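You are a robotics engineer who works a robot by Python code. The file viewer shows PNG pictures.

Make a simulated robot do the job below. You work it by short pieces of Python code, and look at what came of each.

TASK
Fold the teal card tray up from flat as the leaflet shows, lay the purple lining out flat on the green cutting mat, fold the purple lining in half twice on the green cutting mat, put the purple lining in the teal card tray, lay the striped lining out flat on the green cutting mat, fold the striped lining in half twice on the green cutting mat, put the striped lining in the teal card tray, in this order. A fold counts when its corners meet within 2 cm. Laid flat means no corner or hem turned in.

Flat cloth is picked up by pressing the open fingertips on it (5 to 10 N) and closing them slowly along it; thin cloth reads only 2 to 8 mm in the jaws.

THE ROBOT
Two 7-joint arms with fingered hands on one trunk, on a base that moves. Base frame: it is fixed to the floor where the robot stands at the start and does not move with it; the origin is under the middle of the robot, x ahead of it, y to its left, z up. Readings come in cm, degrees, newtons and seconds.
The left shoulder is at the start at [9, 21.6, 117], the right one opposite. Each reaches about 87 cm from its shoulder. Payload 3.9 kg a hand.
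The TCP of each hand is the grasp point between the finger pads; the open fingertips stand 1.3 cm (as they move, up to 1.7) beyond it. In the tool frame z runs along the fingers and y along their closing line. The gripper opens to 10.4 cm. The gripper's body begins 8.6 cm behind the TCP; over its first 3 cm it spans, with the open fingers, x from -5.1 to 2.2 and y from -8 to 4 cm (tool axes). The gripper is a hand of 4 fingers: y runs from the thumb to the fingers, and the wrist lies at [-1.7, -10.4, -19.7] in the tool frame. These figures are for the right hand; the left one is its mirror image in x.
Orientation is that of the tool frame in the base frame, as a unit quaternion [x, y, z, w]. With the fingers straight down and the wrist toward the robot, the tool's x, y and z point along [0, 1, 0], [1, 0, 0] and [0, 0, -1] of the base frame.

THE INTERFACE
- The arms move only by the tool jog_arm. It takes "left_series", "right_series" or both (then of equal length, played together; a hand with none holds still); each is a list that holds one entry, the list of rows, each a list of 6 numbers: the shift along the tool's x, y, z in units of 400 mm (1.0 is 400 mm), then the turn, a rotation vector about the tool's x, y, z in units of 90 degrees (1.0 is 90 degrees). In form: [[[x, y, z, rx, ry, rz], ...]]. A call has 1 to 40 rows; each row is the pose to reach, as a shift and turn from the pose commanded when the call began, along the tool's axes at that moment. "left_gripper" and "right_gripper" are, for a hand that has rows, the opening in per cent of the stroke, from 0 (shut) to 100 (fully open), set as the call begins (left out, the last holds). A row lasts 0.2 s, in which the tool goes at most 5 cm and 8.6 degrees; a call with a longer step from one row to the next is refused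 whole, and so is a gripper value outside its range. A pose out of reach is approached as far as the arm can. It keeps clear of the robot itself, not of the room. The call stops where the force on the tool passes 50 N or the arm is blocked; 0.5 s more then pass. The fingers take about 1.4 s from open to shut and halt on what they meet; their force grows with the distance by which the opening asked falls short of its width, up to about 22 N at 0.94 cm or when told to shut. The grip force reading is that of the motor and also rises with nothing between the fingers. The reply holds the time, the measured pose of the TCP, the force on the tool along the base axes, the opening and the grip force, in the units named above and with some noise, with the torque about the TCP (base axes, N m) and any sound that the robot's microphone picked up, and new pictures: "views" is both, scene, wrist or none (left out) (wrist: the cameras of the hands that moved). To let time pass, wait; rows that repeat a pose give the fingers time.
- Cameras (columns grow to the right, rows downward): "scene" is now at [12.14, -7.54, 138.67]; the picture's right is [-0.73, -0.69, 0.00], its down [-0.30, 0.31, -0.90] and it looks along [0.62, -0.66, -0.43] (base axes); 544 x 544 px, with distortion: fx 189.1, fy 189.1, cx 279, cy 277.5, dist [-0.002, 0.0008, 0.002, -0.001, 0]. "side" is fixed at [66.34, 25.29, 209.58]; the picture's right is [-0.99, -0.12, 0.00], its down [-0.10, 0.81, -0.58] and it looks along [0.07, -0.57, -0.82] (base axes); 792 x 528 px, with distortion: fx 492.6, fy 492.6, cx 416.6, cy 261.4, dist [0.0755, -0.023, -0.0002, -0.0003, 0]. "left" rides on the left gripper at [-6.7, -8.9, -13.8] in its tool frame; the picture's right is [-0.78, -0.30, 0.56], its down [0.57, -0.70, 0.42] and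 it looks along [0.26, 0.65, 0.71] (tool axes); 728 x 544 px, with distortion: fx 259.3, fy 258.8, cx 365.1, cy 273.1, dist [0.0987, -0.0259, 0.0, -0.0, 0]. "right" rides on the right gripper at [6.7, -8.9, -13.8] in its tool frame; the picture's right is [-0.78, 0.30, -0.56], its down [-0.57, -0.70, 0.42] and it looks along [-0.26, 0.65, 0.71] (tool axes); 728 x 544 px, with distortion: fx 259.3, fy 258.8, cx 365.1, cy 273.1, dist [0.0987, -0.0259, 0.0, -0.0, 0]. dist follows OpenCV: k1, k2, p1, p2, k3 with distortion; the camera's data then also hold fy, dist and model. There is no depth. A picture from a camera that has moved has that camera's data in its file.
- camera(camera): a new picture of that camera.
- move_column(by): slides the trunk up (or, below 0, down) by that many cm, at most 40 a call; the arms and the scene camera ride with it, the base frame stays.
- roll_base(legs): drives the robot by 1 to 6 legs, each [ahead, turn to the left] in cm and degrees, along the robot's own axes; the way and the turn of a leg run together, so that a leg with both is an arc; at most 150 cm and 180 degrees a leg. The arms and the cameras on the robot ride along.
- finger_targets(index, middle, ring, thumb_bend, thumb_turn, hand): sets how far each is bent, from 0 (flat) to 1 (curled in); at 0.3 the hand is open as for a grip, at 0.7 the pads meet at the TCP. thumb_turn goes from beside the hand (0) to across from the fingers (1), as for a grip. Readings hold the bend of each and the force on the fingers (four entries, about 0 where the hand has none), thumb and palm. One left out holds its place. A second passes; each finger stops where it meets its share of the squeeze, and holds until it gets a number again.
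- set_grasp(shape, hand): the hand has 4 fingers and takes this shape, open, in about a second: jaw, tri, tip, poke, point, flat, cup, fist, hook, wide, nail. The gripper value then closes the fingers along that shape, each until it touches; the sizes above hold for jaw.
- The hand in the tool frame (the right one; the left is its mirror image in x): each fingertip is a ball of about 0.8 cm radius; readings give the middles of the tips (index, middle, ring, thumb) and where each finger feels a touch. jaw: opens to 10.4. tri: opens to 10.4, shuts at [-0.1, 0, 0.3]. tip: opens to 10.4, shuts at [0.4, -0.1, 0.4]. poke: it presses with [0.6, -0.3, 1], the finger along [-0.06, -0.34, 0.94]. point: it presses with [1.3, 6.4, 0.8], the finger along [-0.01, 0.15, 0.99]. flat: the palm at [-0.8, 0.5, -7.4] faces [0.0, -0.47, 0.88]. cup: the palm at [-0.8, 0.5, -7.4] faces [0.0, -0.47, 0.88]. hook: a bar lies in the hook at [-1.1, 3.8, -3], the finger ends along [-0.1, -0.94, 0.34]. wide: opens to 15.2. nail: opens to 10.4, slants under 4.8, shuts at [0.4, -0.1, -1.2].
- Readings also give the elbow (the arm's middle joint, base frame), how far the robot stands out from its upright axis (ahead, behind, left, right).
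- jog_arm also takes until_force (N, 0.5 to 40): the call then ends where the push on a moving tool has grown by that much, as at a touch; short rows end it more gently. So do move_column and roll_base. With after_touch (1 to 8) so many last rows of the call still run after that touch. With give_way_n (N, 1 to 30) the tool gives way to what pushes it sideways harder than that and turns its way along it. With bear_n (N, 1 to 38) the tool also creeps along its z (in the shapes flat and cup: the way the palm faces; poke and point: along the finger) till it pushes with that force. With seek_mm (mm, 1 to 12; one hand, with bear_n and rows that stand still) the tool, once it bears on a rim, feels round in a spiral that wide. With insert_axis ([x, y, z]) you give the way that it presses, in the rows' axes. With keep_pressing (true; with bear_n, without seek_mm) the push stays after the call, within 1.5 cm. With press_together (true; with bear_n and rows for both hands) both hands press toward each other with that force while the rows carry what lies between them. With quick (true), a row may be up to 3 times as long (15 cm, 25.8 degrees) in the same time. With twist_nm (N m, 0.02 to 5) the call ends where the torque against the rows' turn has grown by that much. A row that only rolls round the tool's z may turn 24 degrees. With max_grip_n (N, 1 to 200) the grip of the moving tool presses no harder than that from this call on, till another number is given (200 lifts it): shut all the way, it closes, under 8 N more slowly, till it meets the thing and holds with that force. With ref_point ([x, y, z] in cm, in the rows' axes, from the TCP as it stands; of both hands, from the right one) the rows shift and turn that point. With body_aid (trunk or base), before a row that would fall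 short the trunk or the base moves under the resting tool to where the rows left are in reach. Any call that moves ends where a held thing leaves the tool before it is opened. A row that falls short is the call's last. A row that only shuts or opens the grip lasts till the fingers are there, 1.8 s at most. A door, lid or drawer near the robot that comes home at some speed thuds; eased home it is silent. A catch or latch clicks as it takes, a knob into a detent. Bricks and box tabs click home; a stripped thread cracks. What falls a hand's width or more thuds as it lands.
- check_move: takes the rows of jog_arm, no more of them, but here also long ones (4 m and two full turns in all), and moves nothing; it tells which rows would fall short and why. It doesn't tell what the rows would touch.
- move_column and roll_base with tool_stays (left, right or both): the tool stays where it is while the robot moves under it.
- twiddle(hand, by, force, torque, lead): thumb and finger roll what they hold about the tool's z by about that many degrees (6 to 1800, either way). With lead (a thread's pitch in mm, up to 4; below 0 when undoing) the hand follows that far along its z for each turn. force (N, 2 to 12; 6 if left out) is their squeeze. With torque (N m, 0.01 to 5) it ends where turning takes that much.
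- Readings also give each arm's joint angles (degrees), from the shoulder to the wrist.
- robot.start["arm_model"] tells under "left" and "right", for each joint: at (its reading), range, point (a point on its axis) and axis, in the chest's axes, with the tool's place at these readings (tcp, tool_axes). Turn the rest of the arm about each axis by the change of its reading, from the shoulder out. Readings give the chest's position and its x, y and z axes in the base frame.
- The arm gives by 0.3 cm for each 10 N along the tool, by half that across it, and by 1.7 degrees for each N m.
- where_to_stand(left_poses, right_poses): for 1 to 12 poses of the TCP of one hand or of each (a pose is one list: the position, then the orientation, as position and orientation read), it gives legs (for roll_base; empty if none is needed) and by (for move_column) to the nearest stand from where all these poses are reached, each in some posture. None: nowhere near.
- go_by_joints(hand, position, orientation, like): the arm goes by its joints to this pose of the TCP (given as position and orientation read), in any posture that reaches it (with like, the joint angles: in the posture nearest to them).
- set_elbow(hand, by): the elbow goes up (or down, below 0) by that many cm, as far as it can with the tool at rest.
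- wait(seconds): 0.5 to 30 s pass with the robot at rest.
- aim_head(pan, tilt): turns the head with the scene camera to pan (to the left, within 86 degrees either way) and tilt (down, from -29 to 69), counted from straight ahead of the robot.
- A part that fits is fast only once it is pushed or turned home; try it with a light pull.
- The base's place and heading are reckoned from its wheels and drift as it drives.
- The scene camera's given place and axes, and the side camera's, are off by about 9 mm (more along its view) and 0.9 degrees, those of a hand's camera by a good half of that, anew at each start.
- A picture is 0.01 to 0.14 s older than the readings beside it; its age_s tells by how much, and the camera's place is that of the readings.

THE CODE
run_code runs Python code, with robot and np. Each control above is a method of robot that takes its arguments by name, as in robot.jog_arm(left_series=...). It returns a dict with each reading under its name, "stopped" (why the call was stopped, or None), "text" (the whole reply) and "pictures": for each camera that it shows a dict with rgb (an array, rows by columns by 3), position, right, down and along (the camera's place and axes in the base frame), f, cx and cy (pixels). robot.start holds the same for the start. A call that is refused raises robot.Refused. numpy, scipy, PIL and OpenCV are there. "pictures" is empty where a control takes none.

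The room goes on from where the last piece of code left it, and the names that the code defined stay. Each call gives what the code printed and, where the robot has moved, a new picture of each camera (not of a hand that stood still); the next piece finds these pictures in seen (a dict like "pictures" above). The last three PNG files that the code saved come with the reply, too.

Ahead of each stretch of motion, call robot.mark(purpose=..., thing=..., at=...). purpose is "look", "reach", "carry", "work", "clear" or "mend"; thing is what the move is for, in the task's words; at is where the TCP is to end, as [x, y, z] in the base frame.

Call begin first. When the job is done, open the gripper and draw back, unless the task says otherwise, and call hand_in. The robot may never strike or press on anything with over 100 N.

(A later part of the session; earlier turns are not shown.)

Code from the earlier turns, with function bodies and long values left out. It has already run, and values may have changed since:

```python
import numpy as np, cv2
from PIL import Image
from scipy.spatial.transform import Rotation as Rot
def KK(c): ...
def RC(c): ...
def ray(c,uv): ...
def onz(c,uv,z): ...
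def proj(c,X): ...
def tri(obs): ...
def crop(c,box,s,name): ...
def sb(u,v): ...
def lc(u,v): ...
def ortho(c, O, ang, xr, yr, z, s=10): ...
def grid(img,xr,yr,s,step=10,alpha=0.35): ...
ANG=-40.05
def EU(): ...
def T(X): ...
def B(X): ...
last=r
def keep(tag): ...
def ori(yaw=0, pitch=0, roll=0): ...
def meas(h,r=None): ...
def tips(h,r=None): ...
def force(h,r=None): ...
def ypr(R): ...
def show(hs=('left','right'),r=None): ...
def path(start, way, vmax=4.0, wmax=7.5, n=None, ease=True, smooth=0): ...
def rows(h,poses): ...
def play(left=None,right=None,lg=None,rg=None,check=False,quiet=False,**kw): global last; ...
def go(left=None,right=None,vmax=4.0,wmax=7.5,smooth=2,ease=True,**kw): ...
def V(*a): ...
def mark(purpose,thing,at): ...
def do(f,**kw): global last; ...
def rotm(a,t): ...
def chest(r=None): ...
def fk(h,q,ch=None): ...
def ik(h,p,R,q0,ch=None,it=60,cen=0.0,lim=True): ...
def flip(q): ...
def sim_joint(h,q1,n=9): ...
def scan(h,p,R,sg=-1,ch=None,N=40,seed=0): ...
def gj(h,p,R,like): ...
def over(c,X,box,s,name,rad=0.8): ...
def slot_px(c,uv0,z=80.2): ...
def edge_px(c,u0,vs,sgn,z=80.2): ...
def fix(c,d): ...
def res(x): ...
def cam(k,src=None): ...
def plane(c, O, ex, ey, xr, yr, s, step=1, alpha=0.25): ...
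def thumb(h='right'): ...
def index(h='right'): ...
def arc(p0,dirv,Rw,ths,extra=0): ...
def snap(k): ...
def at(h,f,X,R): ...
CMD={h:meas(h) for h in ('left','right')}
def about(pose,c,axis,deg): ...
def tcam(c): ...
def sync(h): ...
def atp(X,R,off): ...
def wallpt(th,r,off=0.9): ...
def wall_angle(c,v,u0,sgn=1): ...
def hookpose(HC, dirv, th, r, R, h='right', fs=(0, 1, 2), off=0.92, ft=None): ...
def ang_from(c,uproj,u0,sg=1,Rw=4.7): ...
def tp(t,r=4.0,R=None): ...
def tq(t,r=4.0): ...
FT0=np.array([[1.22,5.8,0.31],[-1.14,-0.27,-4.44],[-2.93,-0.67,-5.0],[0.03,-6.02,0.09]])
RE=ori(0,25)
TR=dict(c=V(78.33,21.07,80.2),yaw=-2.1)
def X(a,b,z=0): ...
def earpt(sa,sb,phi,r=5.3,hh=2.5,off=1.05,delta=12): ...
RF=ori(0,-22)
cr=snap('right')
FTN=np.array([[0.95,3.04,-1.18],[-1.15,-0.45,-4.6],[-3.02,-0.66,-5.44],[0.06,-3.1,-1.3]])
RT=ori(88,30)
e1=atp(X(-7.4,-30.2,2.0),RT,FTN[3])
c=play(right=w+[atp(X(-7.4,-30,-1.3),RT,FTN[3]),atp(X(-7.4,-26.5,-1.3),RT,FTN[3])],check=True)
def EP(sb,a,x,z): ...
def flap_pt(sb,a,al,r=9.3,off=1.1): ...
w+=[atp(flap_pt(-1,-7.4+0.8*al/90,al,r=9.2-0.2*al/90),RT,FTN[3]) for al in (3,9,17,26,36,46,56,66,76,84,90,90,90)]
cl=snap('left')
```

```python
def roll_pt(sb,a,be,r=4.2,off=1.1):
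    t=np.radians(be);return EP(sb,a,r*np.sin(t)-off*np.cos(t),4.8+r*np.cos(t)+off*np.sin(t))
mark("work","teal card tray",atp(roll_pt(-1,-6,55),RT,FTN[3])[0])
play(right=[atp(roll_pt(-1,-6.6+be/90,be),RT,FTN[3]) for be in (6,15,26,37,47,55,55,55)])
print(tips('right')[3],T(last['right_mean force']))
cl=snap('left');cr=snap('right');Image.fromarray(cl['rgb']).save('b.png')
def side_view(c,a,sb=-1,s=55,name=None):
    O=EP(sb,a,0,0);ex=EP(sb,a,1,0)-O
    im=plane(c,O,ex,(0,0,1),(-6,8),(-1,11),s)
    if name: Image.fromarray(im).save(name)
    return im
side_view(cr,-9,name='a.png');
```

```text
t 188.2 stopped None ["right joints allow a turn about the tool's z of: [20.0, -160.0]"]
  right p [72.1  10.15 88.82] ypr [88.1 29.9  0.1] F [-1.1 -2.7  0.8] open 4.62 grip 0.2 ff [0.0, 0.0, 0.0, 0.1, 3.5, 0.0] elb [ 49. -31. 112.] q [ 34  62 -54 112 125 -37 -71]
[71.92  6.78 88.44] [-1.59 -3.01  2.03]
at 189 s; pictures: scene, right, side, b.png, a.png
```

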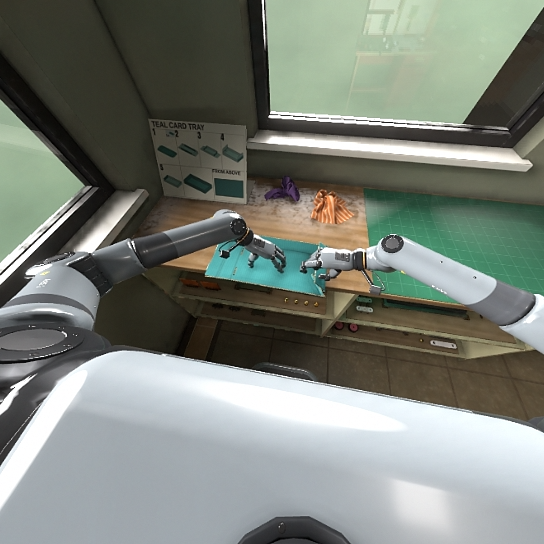

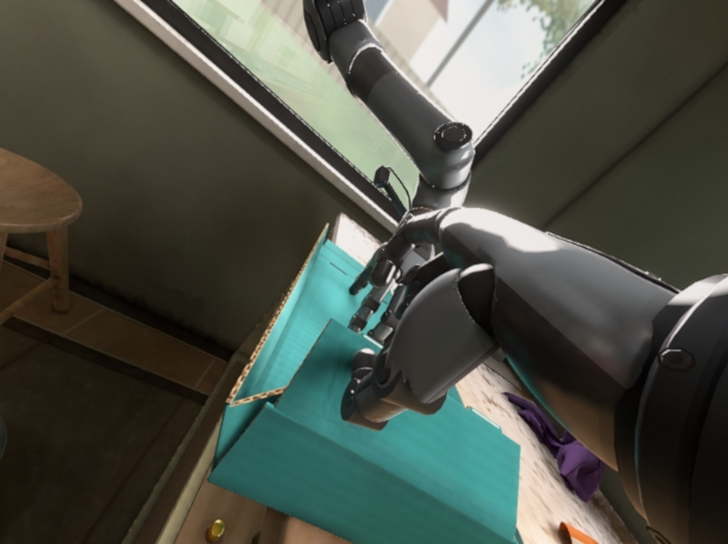

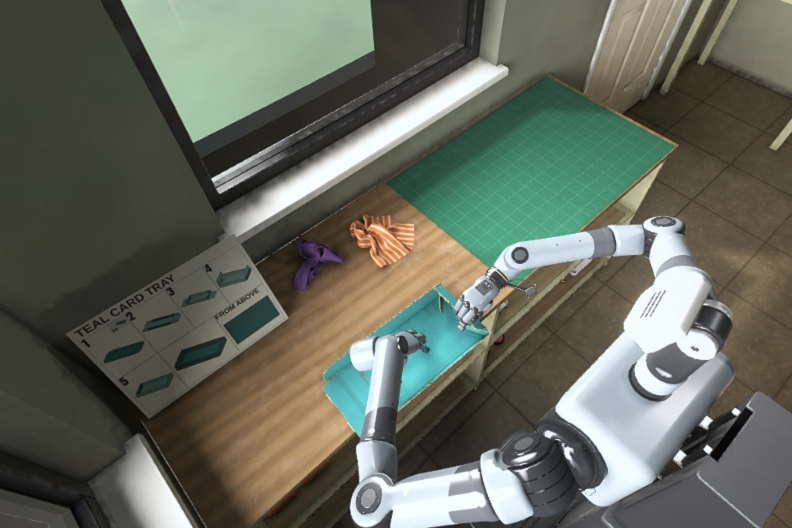

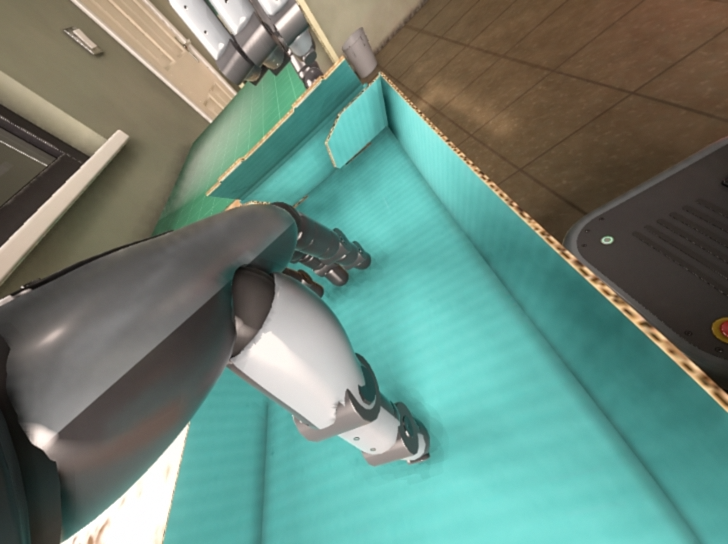

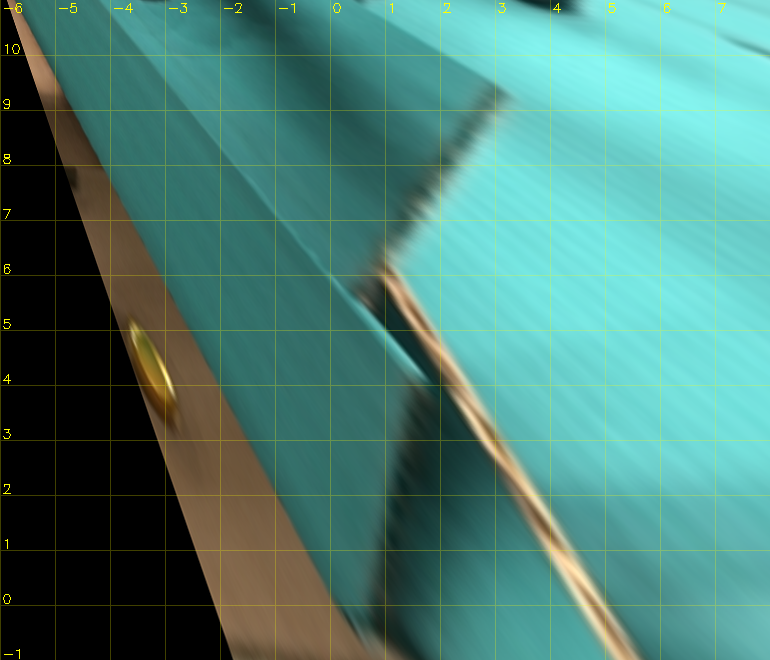

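```python
def loc(P,sb=-1):
    q=Rot.from_euler('z',-TR['yaw'],degrees=True).apply(np.array(P)-TR['c']);return np.c_[np.atleast_2d(q)[:,0],17.2-sb*np.atleast_2d(q)[:,1],np.atleast_2d(q)[:,2]]
print(loc(thumb()))
mark("work","teal card tray",atp(EP(-1,-5.6,3.0,6.0),ori(88,8),FTN[3])[0])
pts=[(2.65,7.9,27),(2.65,7.4,22),(2.7,6.9,17),(2.85,6.4,12),(3.0,6.0,8),(3.0,6.0,8),(3.0,6.0,8)]
play(right=[atp(EP(-1,-5.9,x,z),ori(88,pi),FTN[3]) for x,z,pi in pts])
print(loc(thumb()),T(last['right_mean force']))
cl=snap('left');cr=snap('right');Image.fromarray(cl['rgb']).crop((170,0,450,240)).resize((1120,960),Image.LANCZOS).save('b.png')
side_view(cr,-9.2,name='a.png');
```

```text
[[-5.88  2.68  8.24]]
t 191.9 stopped None ["right joints allow a turn about the tool's z of: [140.0, -170.0]"]
  right p [72.22 10.48 85.77] ypr [88.2  7.8 -0.1] F [-0.1  0.7 11.1] open 4.7 grip 0.0 ff [0.0, 0.1, 0.0, 0.0, 10.2, 0.0] elb [ 55. -30. 116.] q [ 55  61 -77 117  92 -34 -34]
[[-5.74  3.15  6.44]] [-0.67 -0.2  10.9 ]
at 193 s; pictures: scene, right, side, b.png, a.png
```

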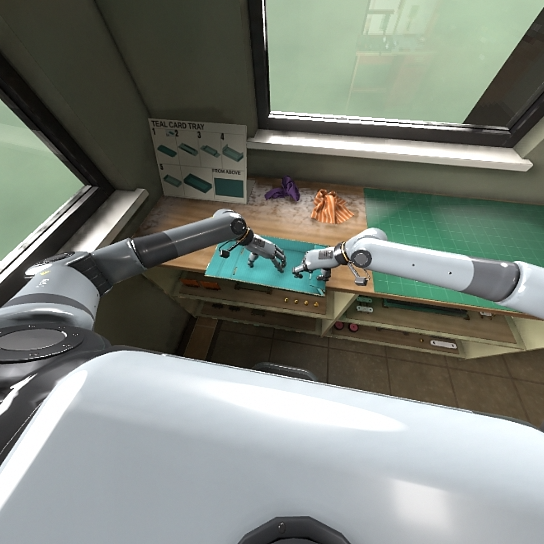

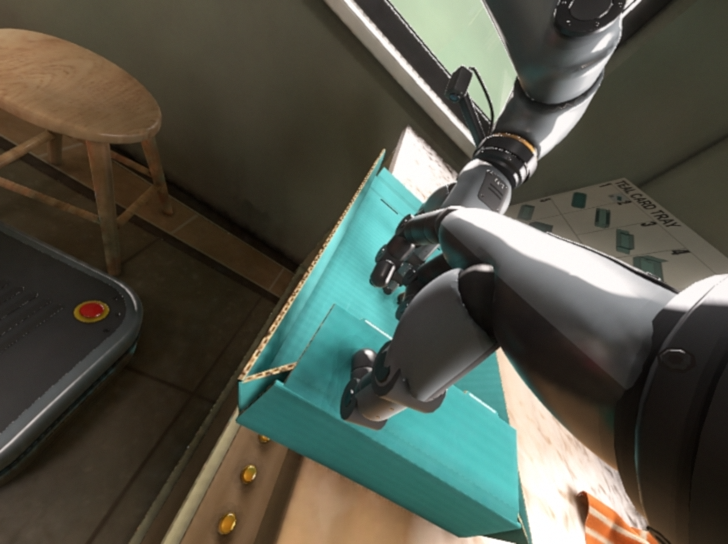

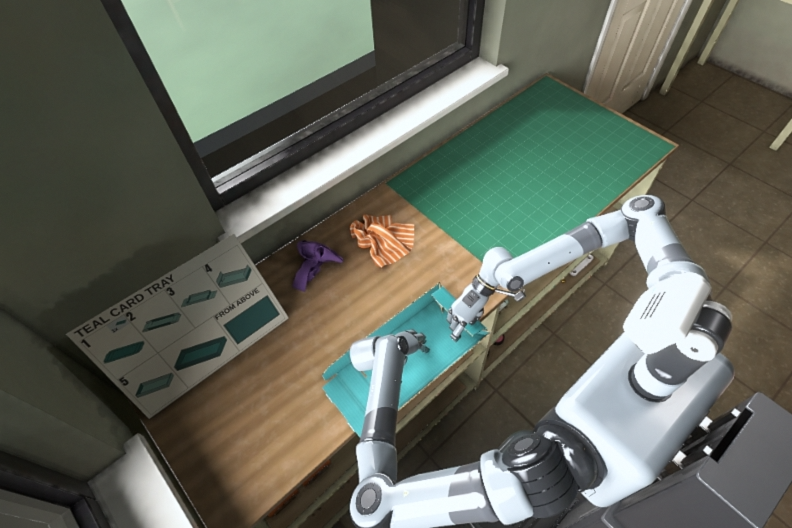

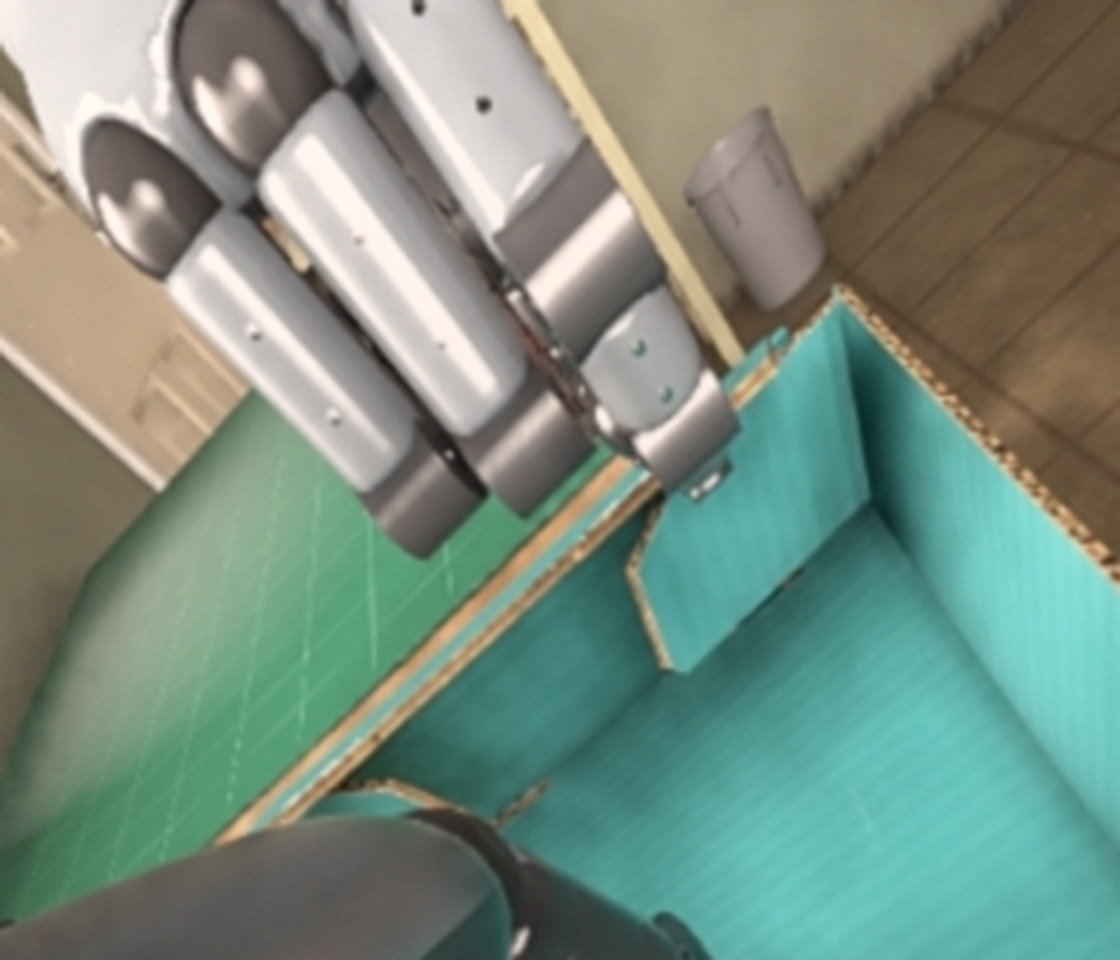

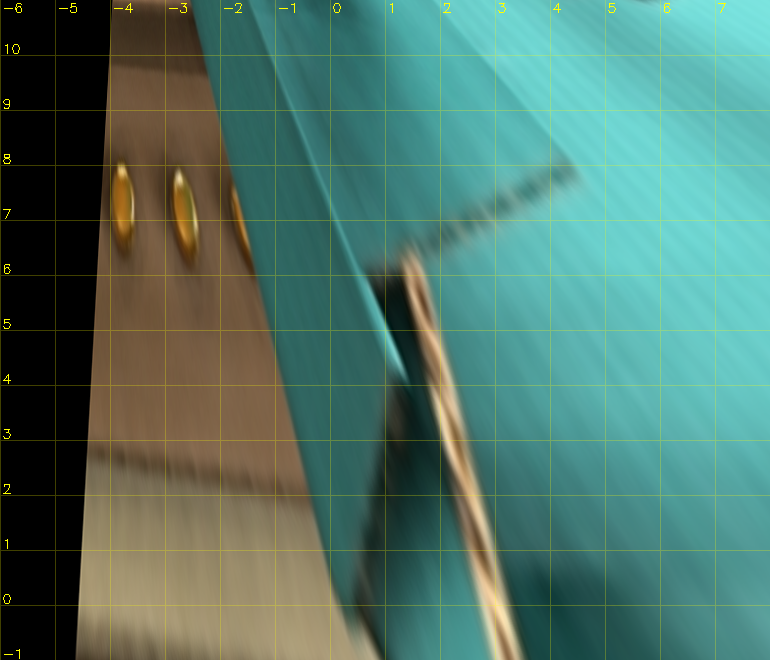

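```python
pts=[(2.6,6.0,7),(2.2,5.9,5),(1.9,5.7,2),(1.85,5.4,-3),(1.9,5.1,-8),(1.9,5.1,-8),(1.9,5.1,-8)]
mark("work","teal card tray",atp(EP(-1,-5.9,1.9,5.1),ori(88,-8),FTN[3])[0])
play(right=[atp(EP(-1,-5.9,x,z),ori(88,pi),FTN[3]) for x,z,pi in pts])
print(loc(tips('right')),T(last['right_mean force']))
cl=snap('left');cr=snap('right');Image.fromarray(cl['rgb']).crop((170,0,450,240)).resize((1120,960),Image.LANCZOS).save('b.png')
side_view(cr,-9.2,name='a.png');
```

```text
t 195.6 stopped None ["right joints allow a turn about the tool's z of: [120.0, -170.0]"]
  right p [72.32  9.17 84.81] ypr [88.1 -8.8 -0.3] F [-0.3  0.9 22.4] open 4.72 grip 0.0 ff [0.0, 0.0, 0.1, 0.0, 21.4, 0.0] elb [ 58. -27. 118.] q [ 62  56 -84 116  78 -45 -17]
[[-6.67  8.18  5.33]
 [-4.54  5.43  9.11]
 [-2.58  5.28 10.1 ]
 [-5.58  2.12  6.4 ]] [ 0.11  1.02 22.39]
at 197 s; pictures: scene, right, side, b.png, a.png
```

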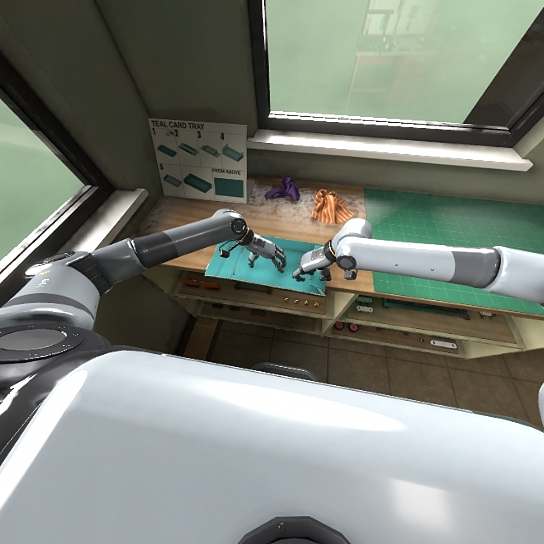

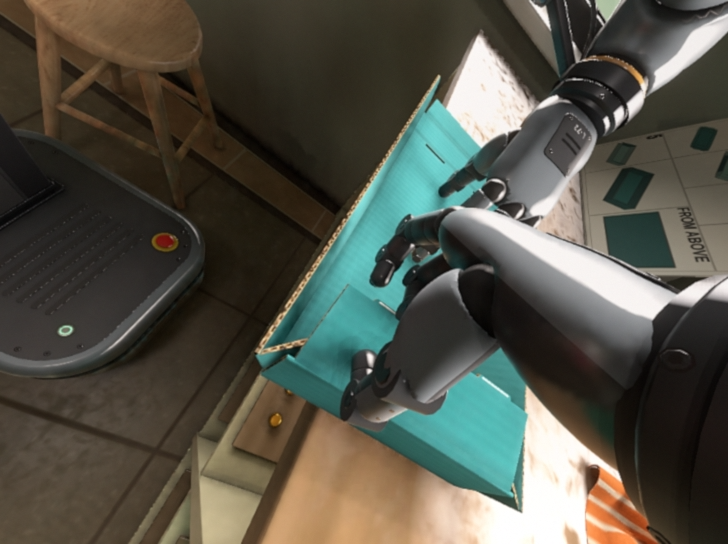

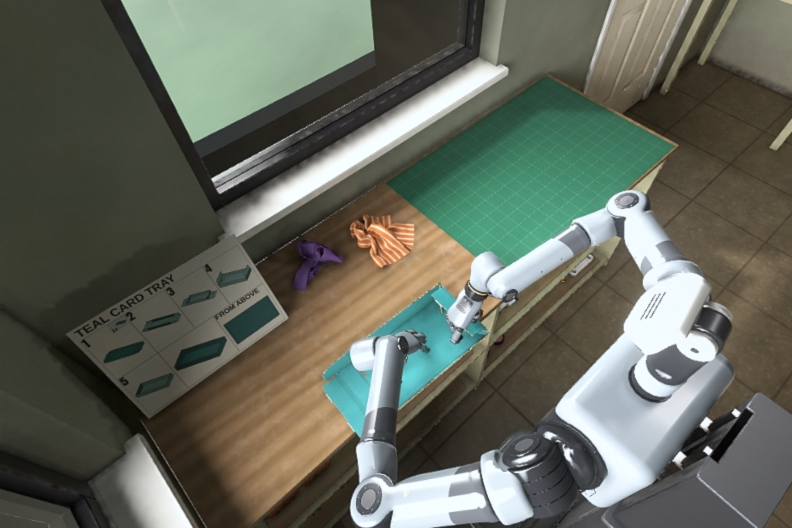

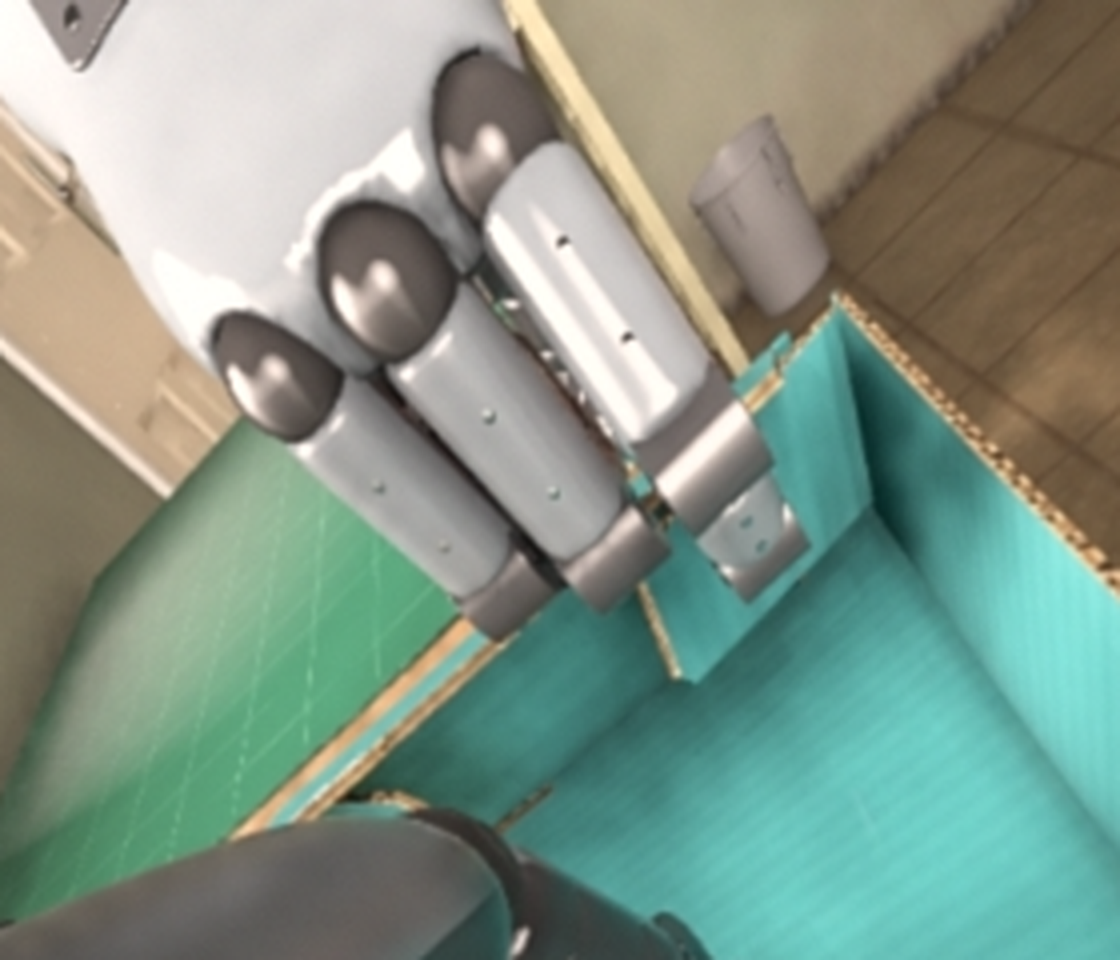

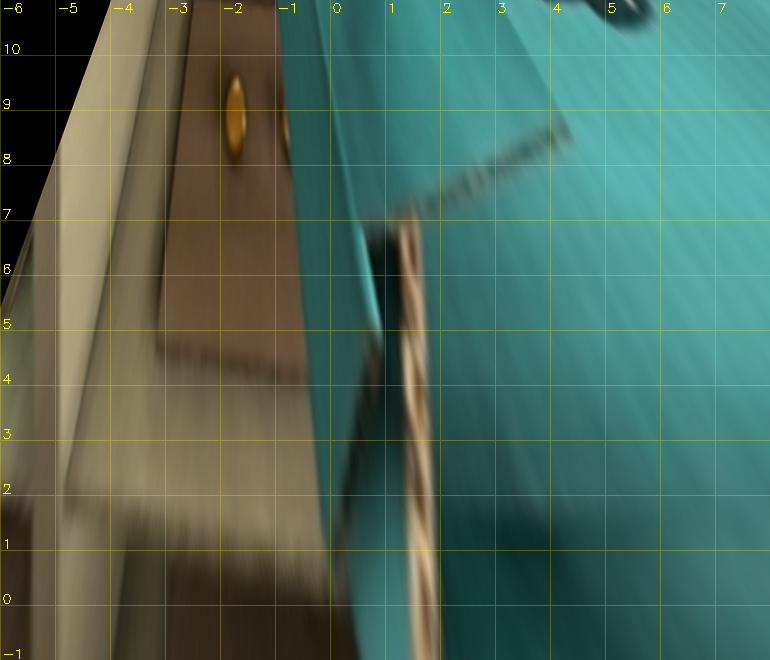

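```python
mark("mend","teal card tray",atp(EP(-1,-4,-3,12.5),ori(88,10),FTN[3])[0])
CMD['right']=atp(EP(-1,-5.9,1.9,5.1),ori(88,-8),FTN[3])
pts=[(2.0,6.0,-7),(2.1,7.0,-4),(1.9,8.2,0),(1.2,9.3,4),(0,10.2,8),(-1.5,11,10),(-3,12,10),(-4,12.5,10)]
play(right=[atp(EP(-1,-5.9,x,z),ori(88,pi),FTN[3]) for x,z,pi in pts])
sync('right');print(loc(tips('right')))
cl=snap('left');cr=snap('right');Image.fromarray(cl['rgb']).crop((170,0,450,240)).resize((1120,960),Image.LANCZOS).save('b.png')
side_view(cr,-9.0,name='a.png');
```

```text
t 199.6 stopped None ["right joints allow a turn about the tool's z of: [20.0, -170.0]"]
  right p [71.91  3.52 92.04] ypr [87.8  9.7  0.1] F [-0.3  0.4  0.2] open 4.63 grip 0.1 ff [0.0, 0.1, 0.0, 0.0, 0.1, 0.0] elb [ 50. -34. 121.] q [ 53  76 -67 124 112 -39 -48]
[[-6.85  2.13 13.51]
 [-4.72 -1.68 16.21]
 [-2.75 -2.15 17.09]
 [-5.89 -3.94 12.56]]
at 201 s; pictures: scene, right, side, b.png, a.png
```

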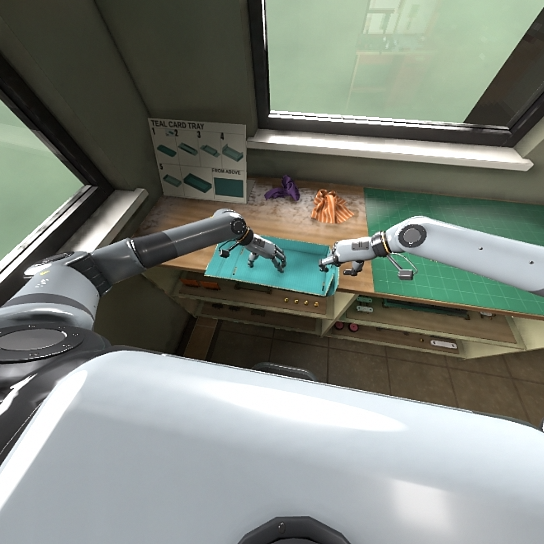

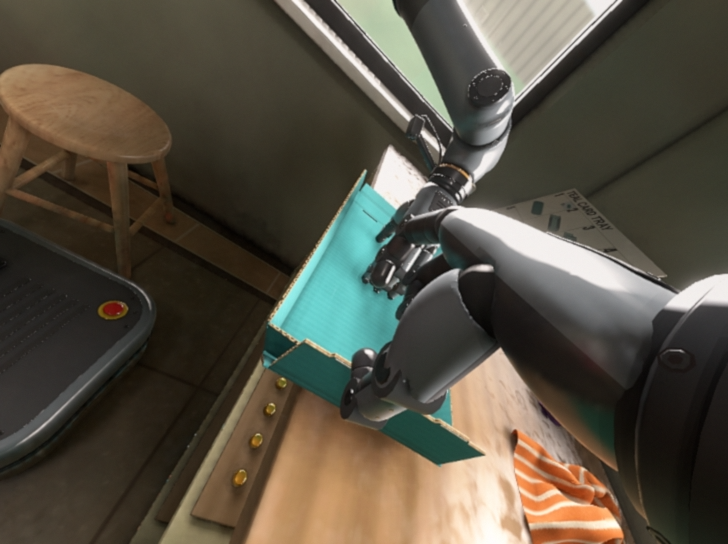

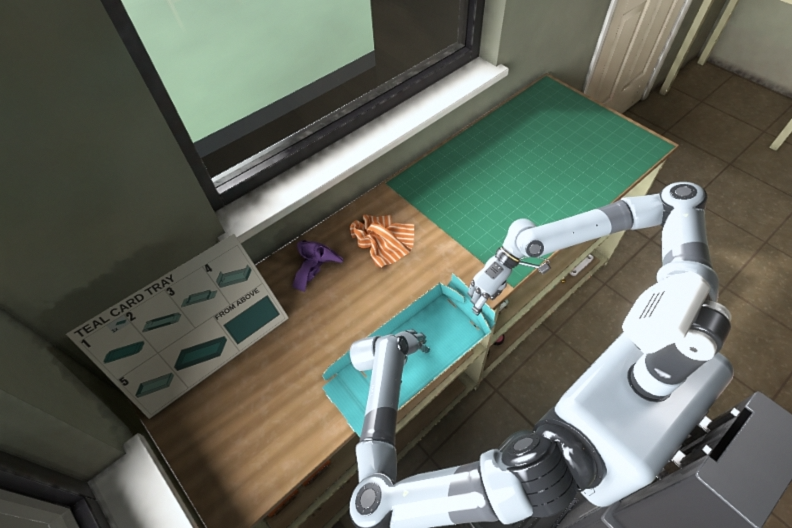

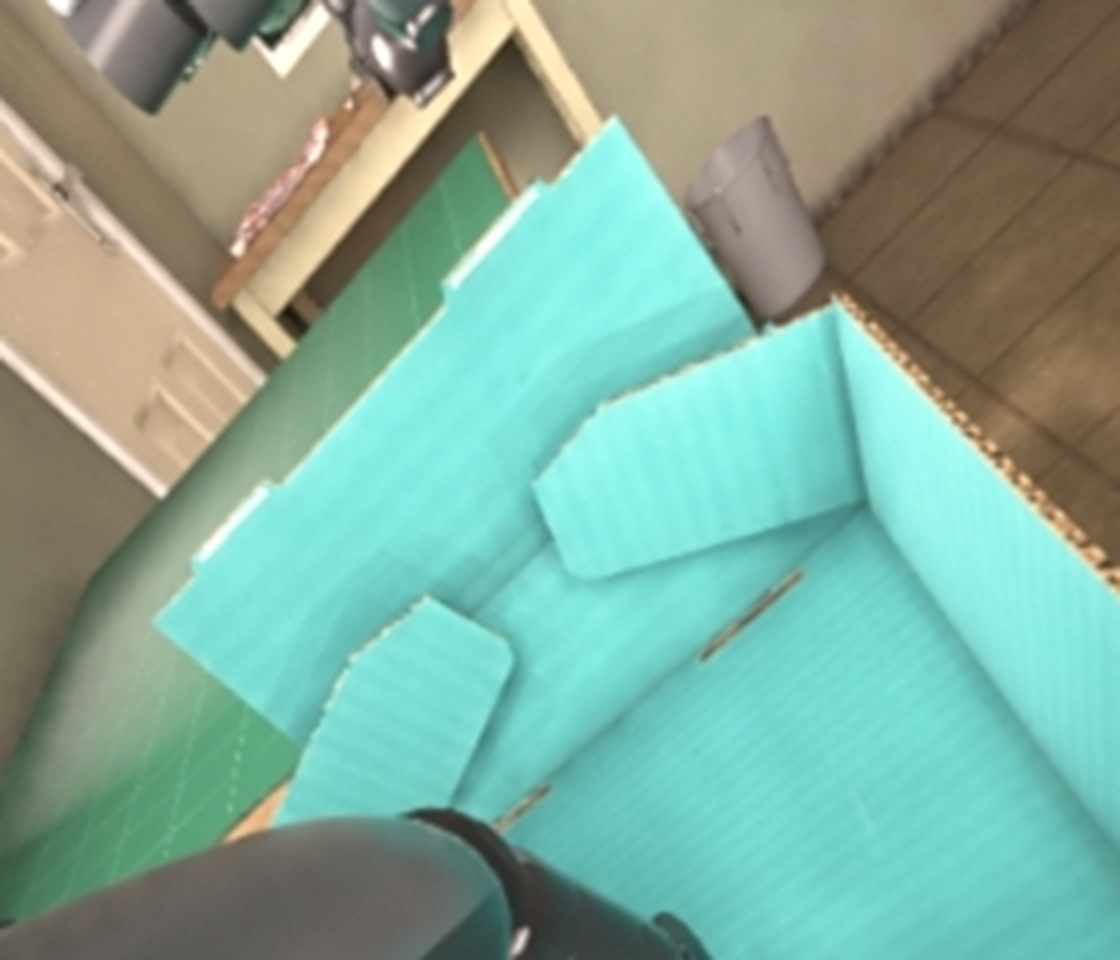

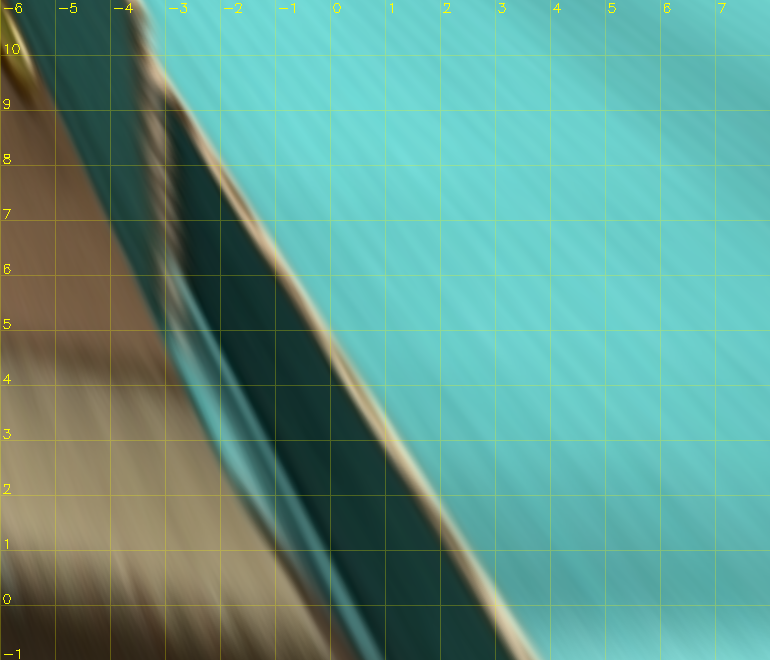

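```python
JAWL=np.array([[-1.23,5.9,0.29],[1.11,5.98,0.43],[3.46,6.09,0.07],[0.02,-6.06,0.11]])
sync('left');p,R=CMD['left']
RL=ori(-2,-10)
e=atp(X(-12.3,3.5,5.0),RL,JAWL[3])
mark("reach","teal card tray",e[0])
go(left=[(p+V(0,0,4),ori(-85,0)),(V(75,25.5,86.8),ori(-50,-5)),(e[0]+V(0,0,2.3),ori(-12,-10)),e],lg=100,smooth=1)
sync('left');print(loc(tips('left')))
e2=atp(X(-12.3,3.5,3.35),RL,JAWL[3])
play(left=path(CMD['left'],[e2],vmax=0.6,ease=False)+[e2]*3,bear_n=20,keep_pressing=True)
print(loc(tips('left')))
do('set_grasp',shape='jaw',hand='right')
```

```text
t 204.9 stopped None ["left joints allow a turn about the tool's z of: [240.0, -90.0]"]
  left p [71.9  25.12 84.07] ypr [ -2.2 -12.1   1.7] F [-0.2  0.4  0.6] open 9.69 grip 0.1 ff [0.0, 0.0, 0.0, 0.0, 0.0, 0.0] elb [ 46.  56. 104.] q [ 21  49 -56 126  20 -82  67]
[[ -0.88  19.78   2.32]
 [ -0.81  22.14   2.28]
 [ -0.61  24.46   2.63]
 [-12.48  20.98   5.12]]
t 206.9 stopped None ["left joints allow a turn about the tool's z of: [240.0, -50.0]"]
  left p [71.83 25.02 82.42] ypr [-1.4 -8.   0.3] F [-7.8  6.1 23.6] open 10.4 grip 0.2 ff [0.1, 15.3, 0.0, 0.0, 9.8, 0.0] elb [ 44.  55. 104.] q [ 18  49 -58 124  13 -78  69]
[[ -0.83  19.75   1.1 ]
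 [ -0.91  22.07   1.01]
 [ -0.66  24.44   1.32]
 [-12.77  20.96   3.08]]
at 208 s; pictures: scene, right, left, side
```

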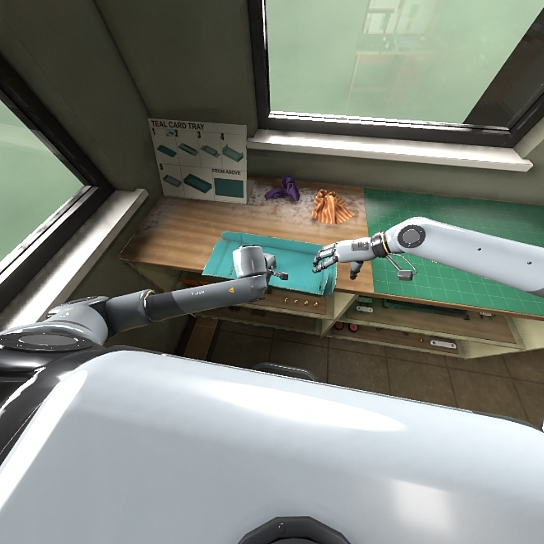

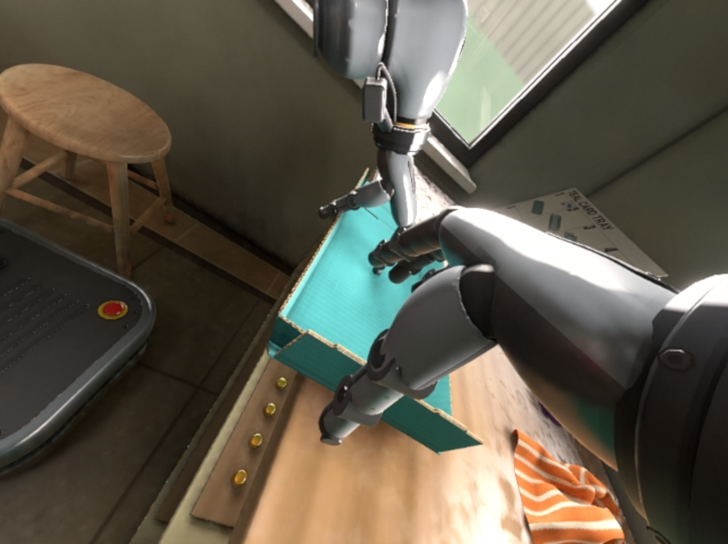

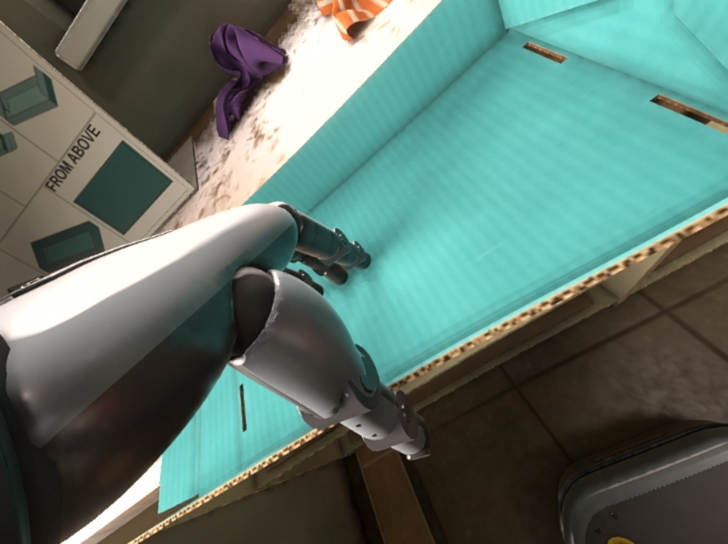

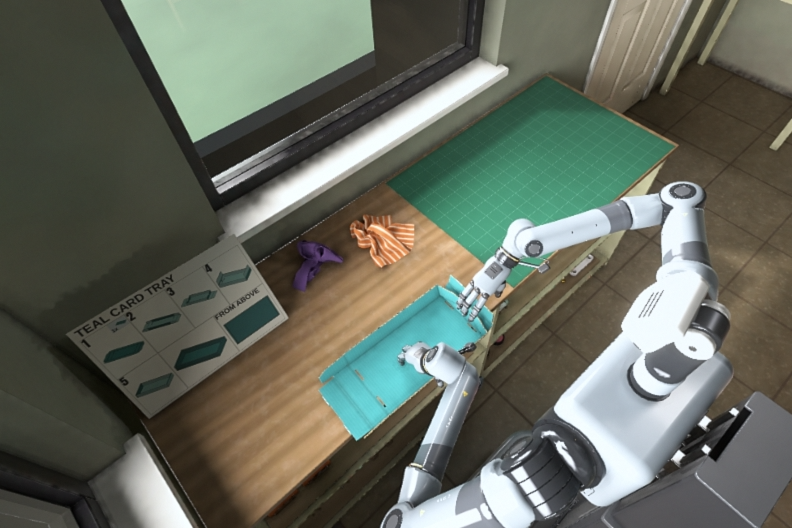

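```python
keep('e1');show();print(last['left_touch'],last['left_fingertips'])
cl=cam('left');cr=cam('right');xr=(62,92);yr=(-6,46)
Image.fromarray(np.vstack([grid(ortho(c,(0,0),ANG,xr,yr,80.2,19),xr,yr,19,2,0.2) for c in (cl,cr)])).save('a.png');print(T(cl['position']),T(cr['position']))
crop(cr,(250,150,430,380),5,'b.png')
```

```text
t 208.1 stopped None []
  left p [71.91 24.78 82.24] ypr [-1.9 -7.8  0.1] F [-5.6  2.3 18.3] open 9.6 grip 0.0 ff [0.1, 14.4, 0.1, 0.0, 3.7, 0.0] elb [ 44.  55. 104.] q [ 18  49 -58 124  13 -77  69]
  right p [72.08  3.54 91.91] ypr [87.8  9.5  0.2] F [ 0.8 -0.1  0.3] open 9.37 grip 0.1 ff [0.0, 0.1, 0.1, 0.0, 0.0, 0.1] elb [ 50. -34. 121.] q [ 53  76 -67 123 111 -39 -48]
[None, [1.08, 6.42, 1.17], None, [-0.2, -4.24, -1.82]] [[-1.23, 5.9, 0.29], [1.12, 6.1, 0.31], [3.46, 6.09, 0.07], [-0.06, -5.54, 0.29]]
[65.86 18.79 96.38] [ 64.99  -7.35 104.07]
at 208 s; pictures: a.png, b.png
```

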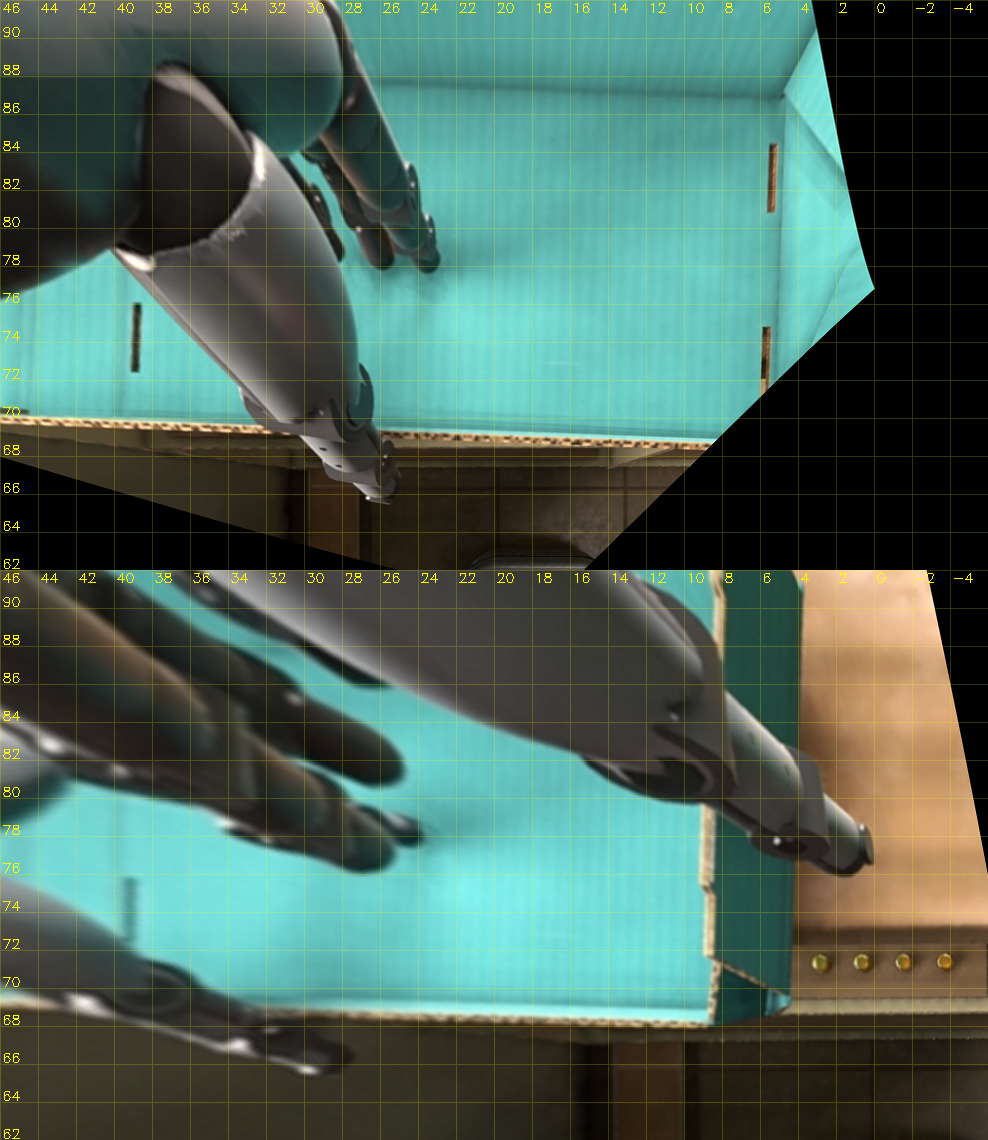

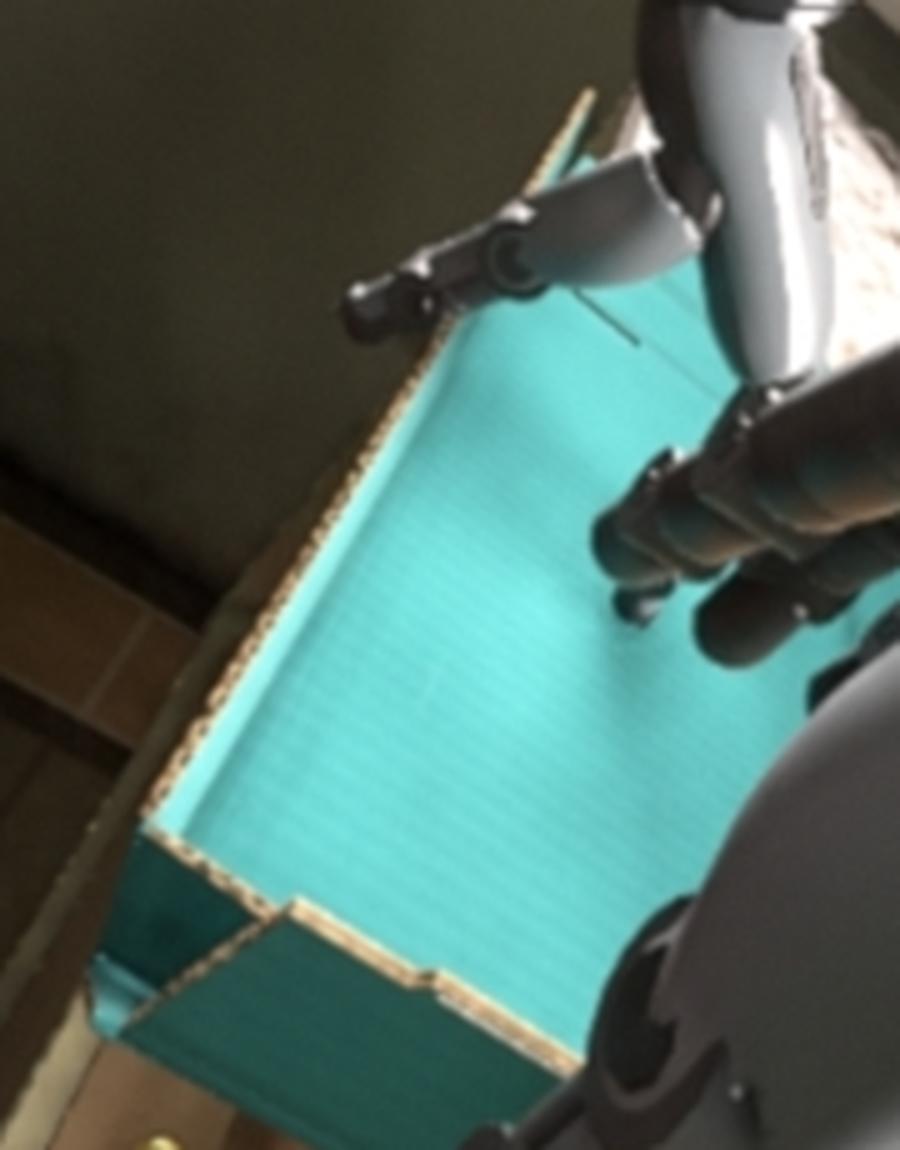

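```python
TR=dict(c=V(78.45,22.2,80.2),yaw=-2.2)
mark("work","teal card tray",meas('left')[0])
print(last['left_bend'])
do('finger_targets',hand='left',thumb_bend=0.46)
CMD['left']=meas('left')
play(left=[CMD['left']]*3,bear_n=20,keep_pressing=True)
print(last['left_touch'],last['left_fingertips'],last['left_bend'])
cl=snap('left');cr=snap('right');xr=(62,92);yr=(-6,46)
Image.fromarray(np.vstack([grid(ortho(c,(0,0),ANG,xr,yr,80.2,19),xr,yr,19,2,0.2) for c in (cl,cr)])).save('a.png');print(T(cl['position']),T(cr['position']))
crop(cr,(250,150,430,380),4,'b.png')
```

```text
[0.3, 0.29, 0.3, 0.36, 0.97]
t 211.2 stopped None ["left joints allow a turn about the tool's z of: [240.0, -50.0]"]
  left p [71.87 24.8  82.32] ypr [-1.8 -7.2  0.1] F [-4.7  3.  19.6] open 10.43 grip 10.2 ff [0.0, 17.2, 0.0, 0.1, 3.2, 0.0] elb [ 44.  55. 104.] q [ 18  49 -58 124  12 -77  70]
[None, [1.08, 6.33, 1.17], None, [-0.33, -3.87, -2.1]] [[-1.23, 5.9, 0.29], [1.09, 6.03, 0.4], [3.46, 6.09, 0.07], [-0.06, -5.96, -0.1]] [0.3, 0.29, 0.3, 0.0, 0.98]
[65.65 18.92 96.27] [ 64.98  -7.36 104.07]
at 212 s; pictures: scene, left, side, a.png, b.png
```

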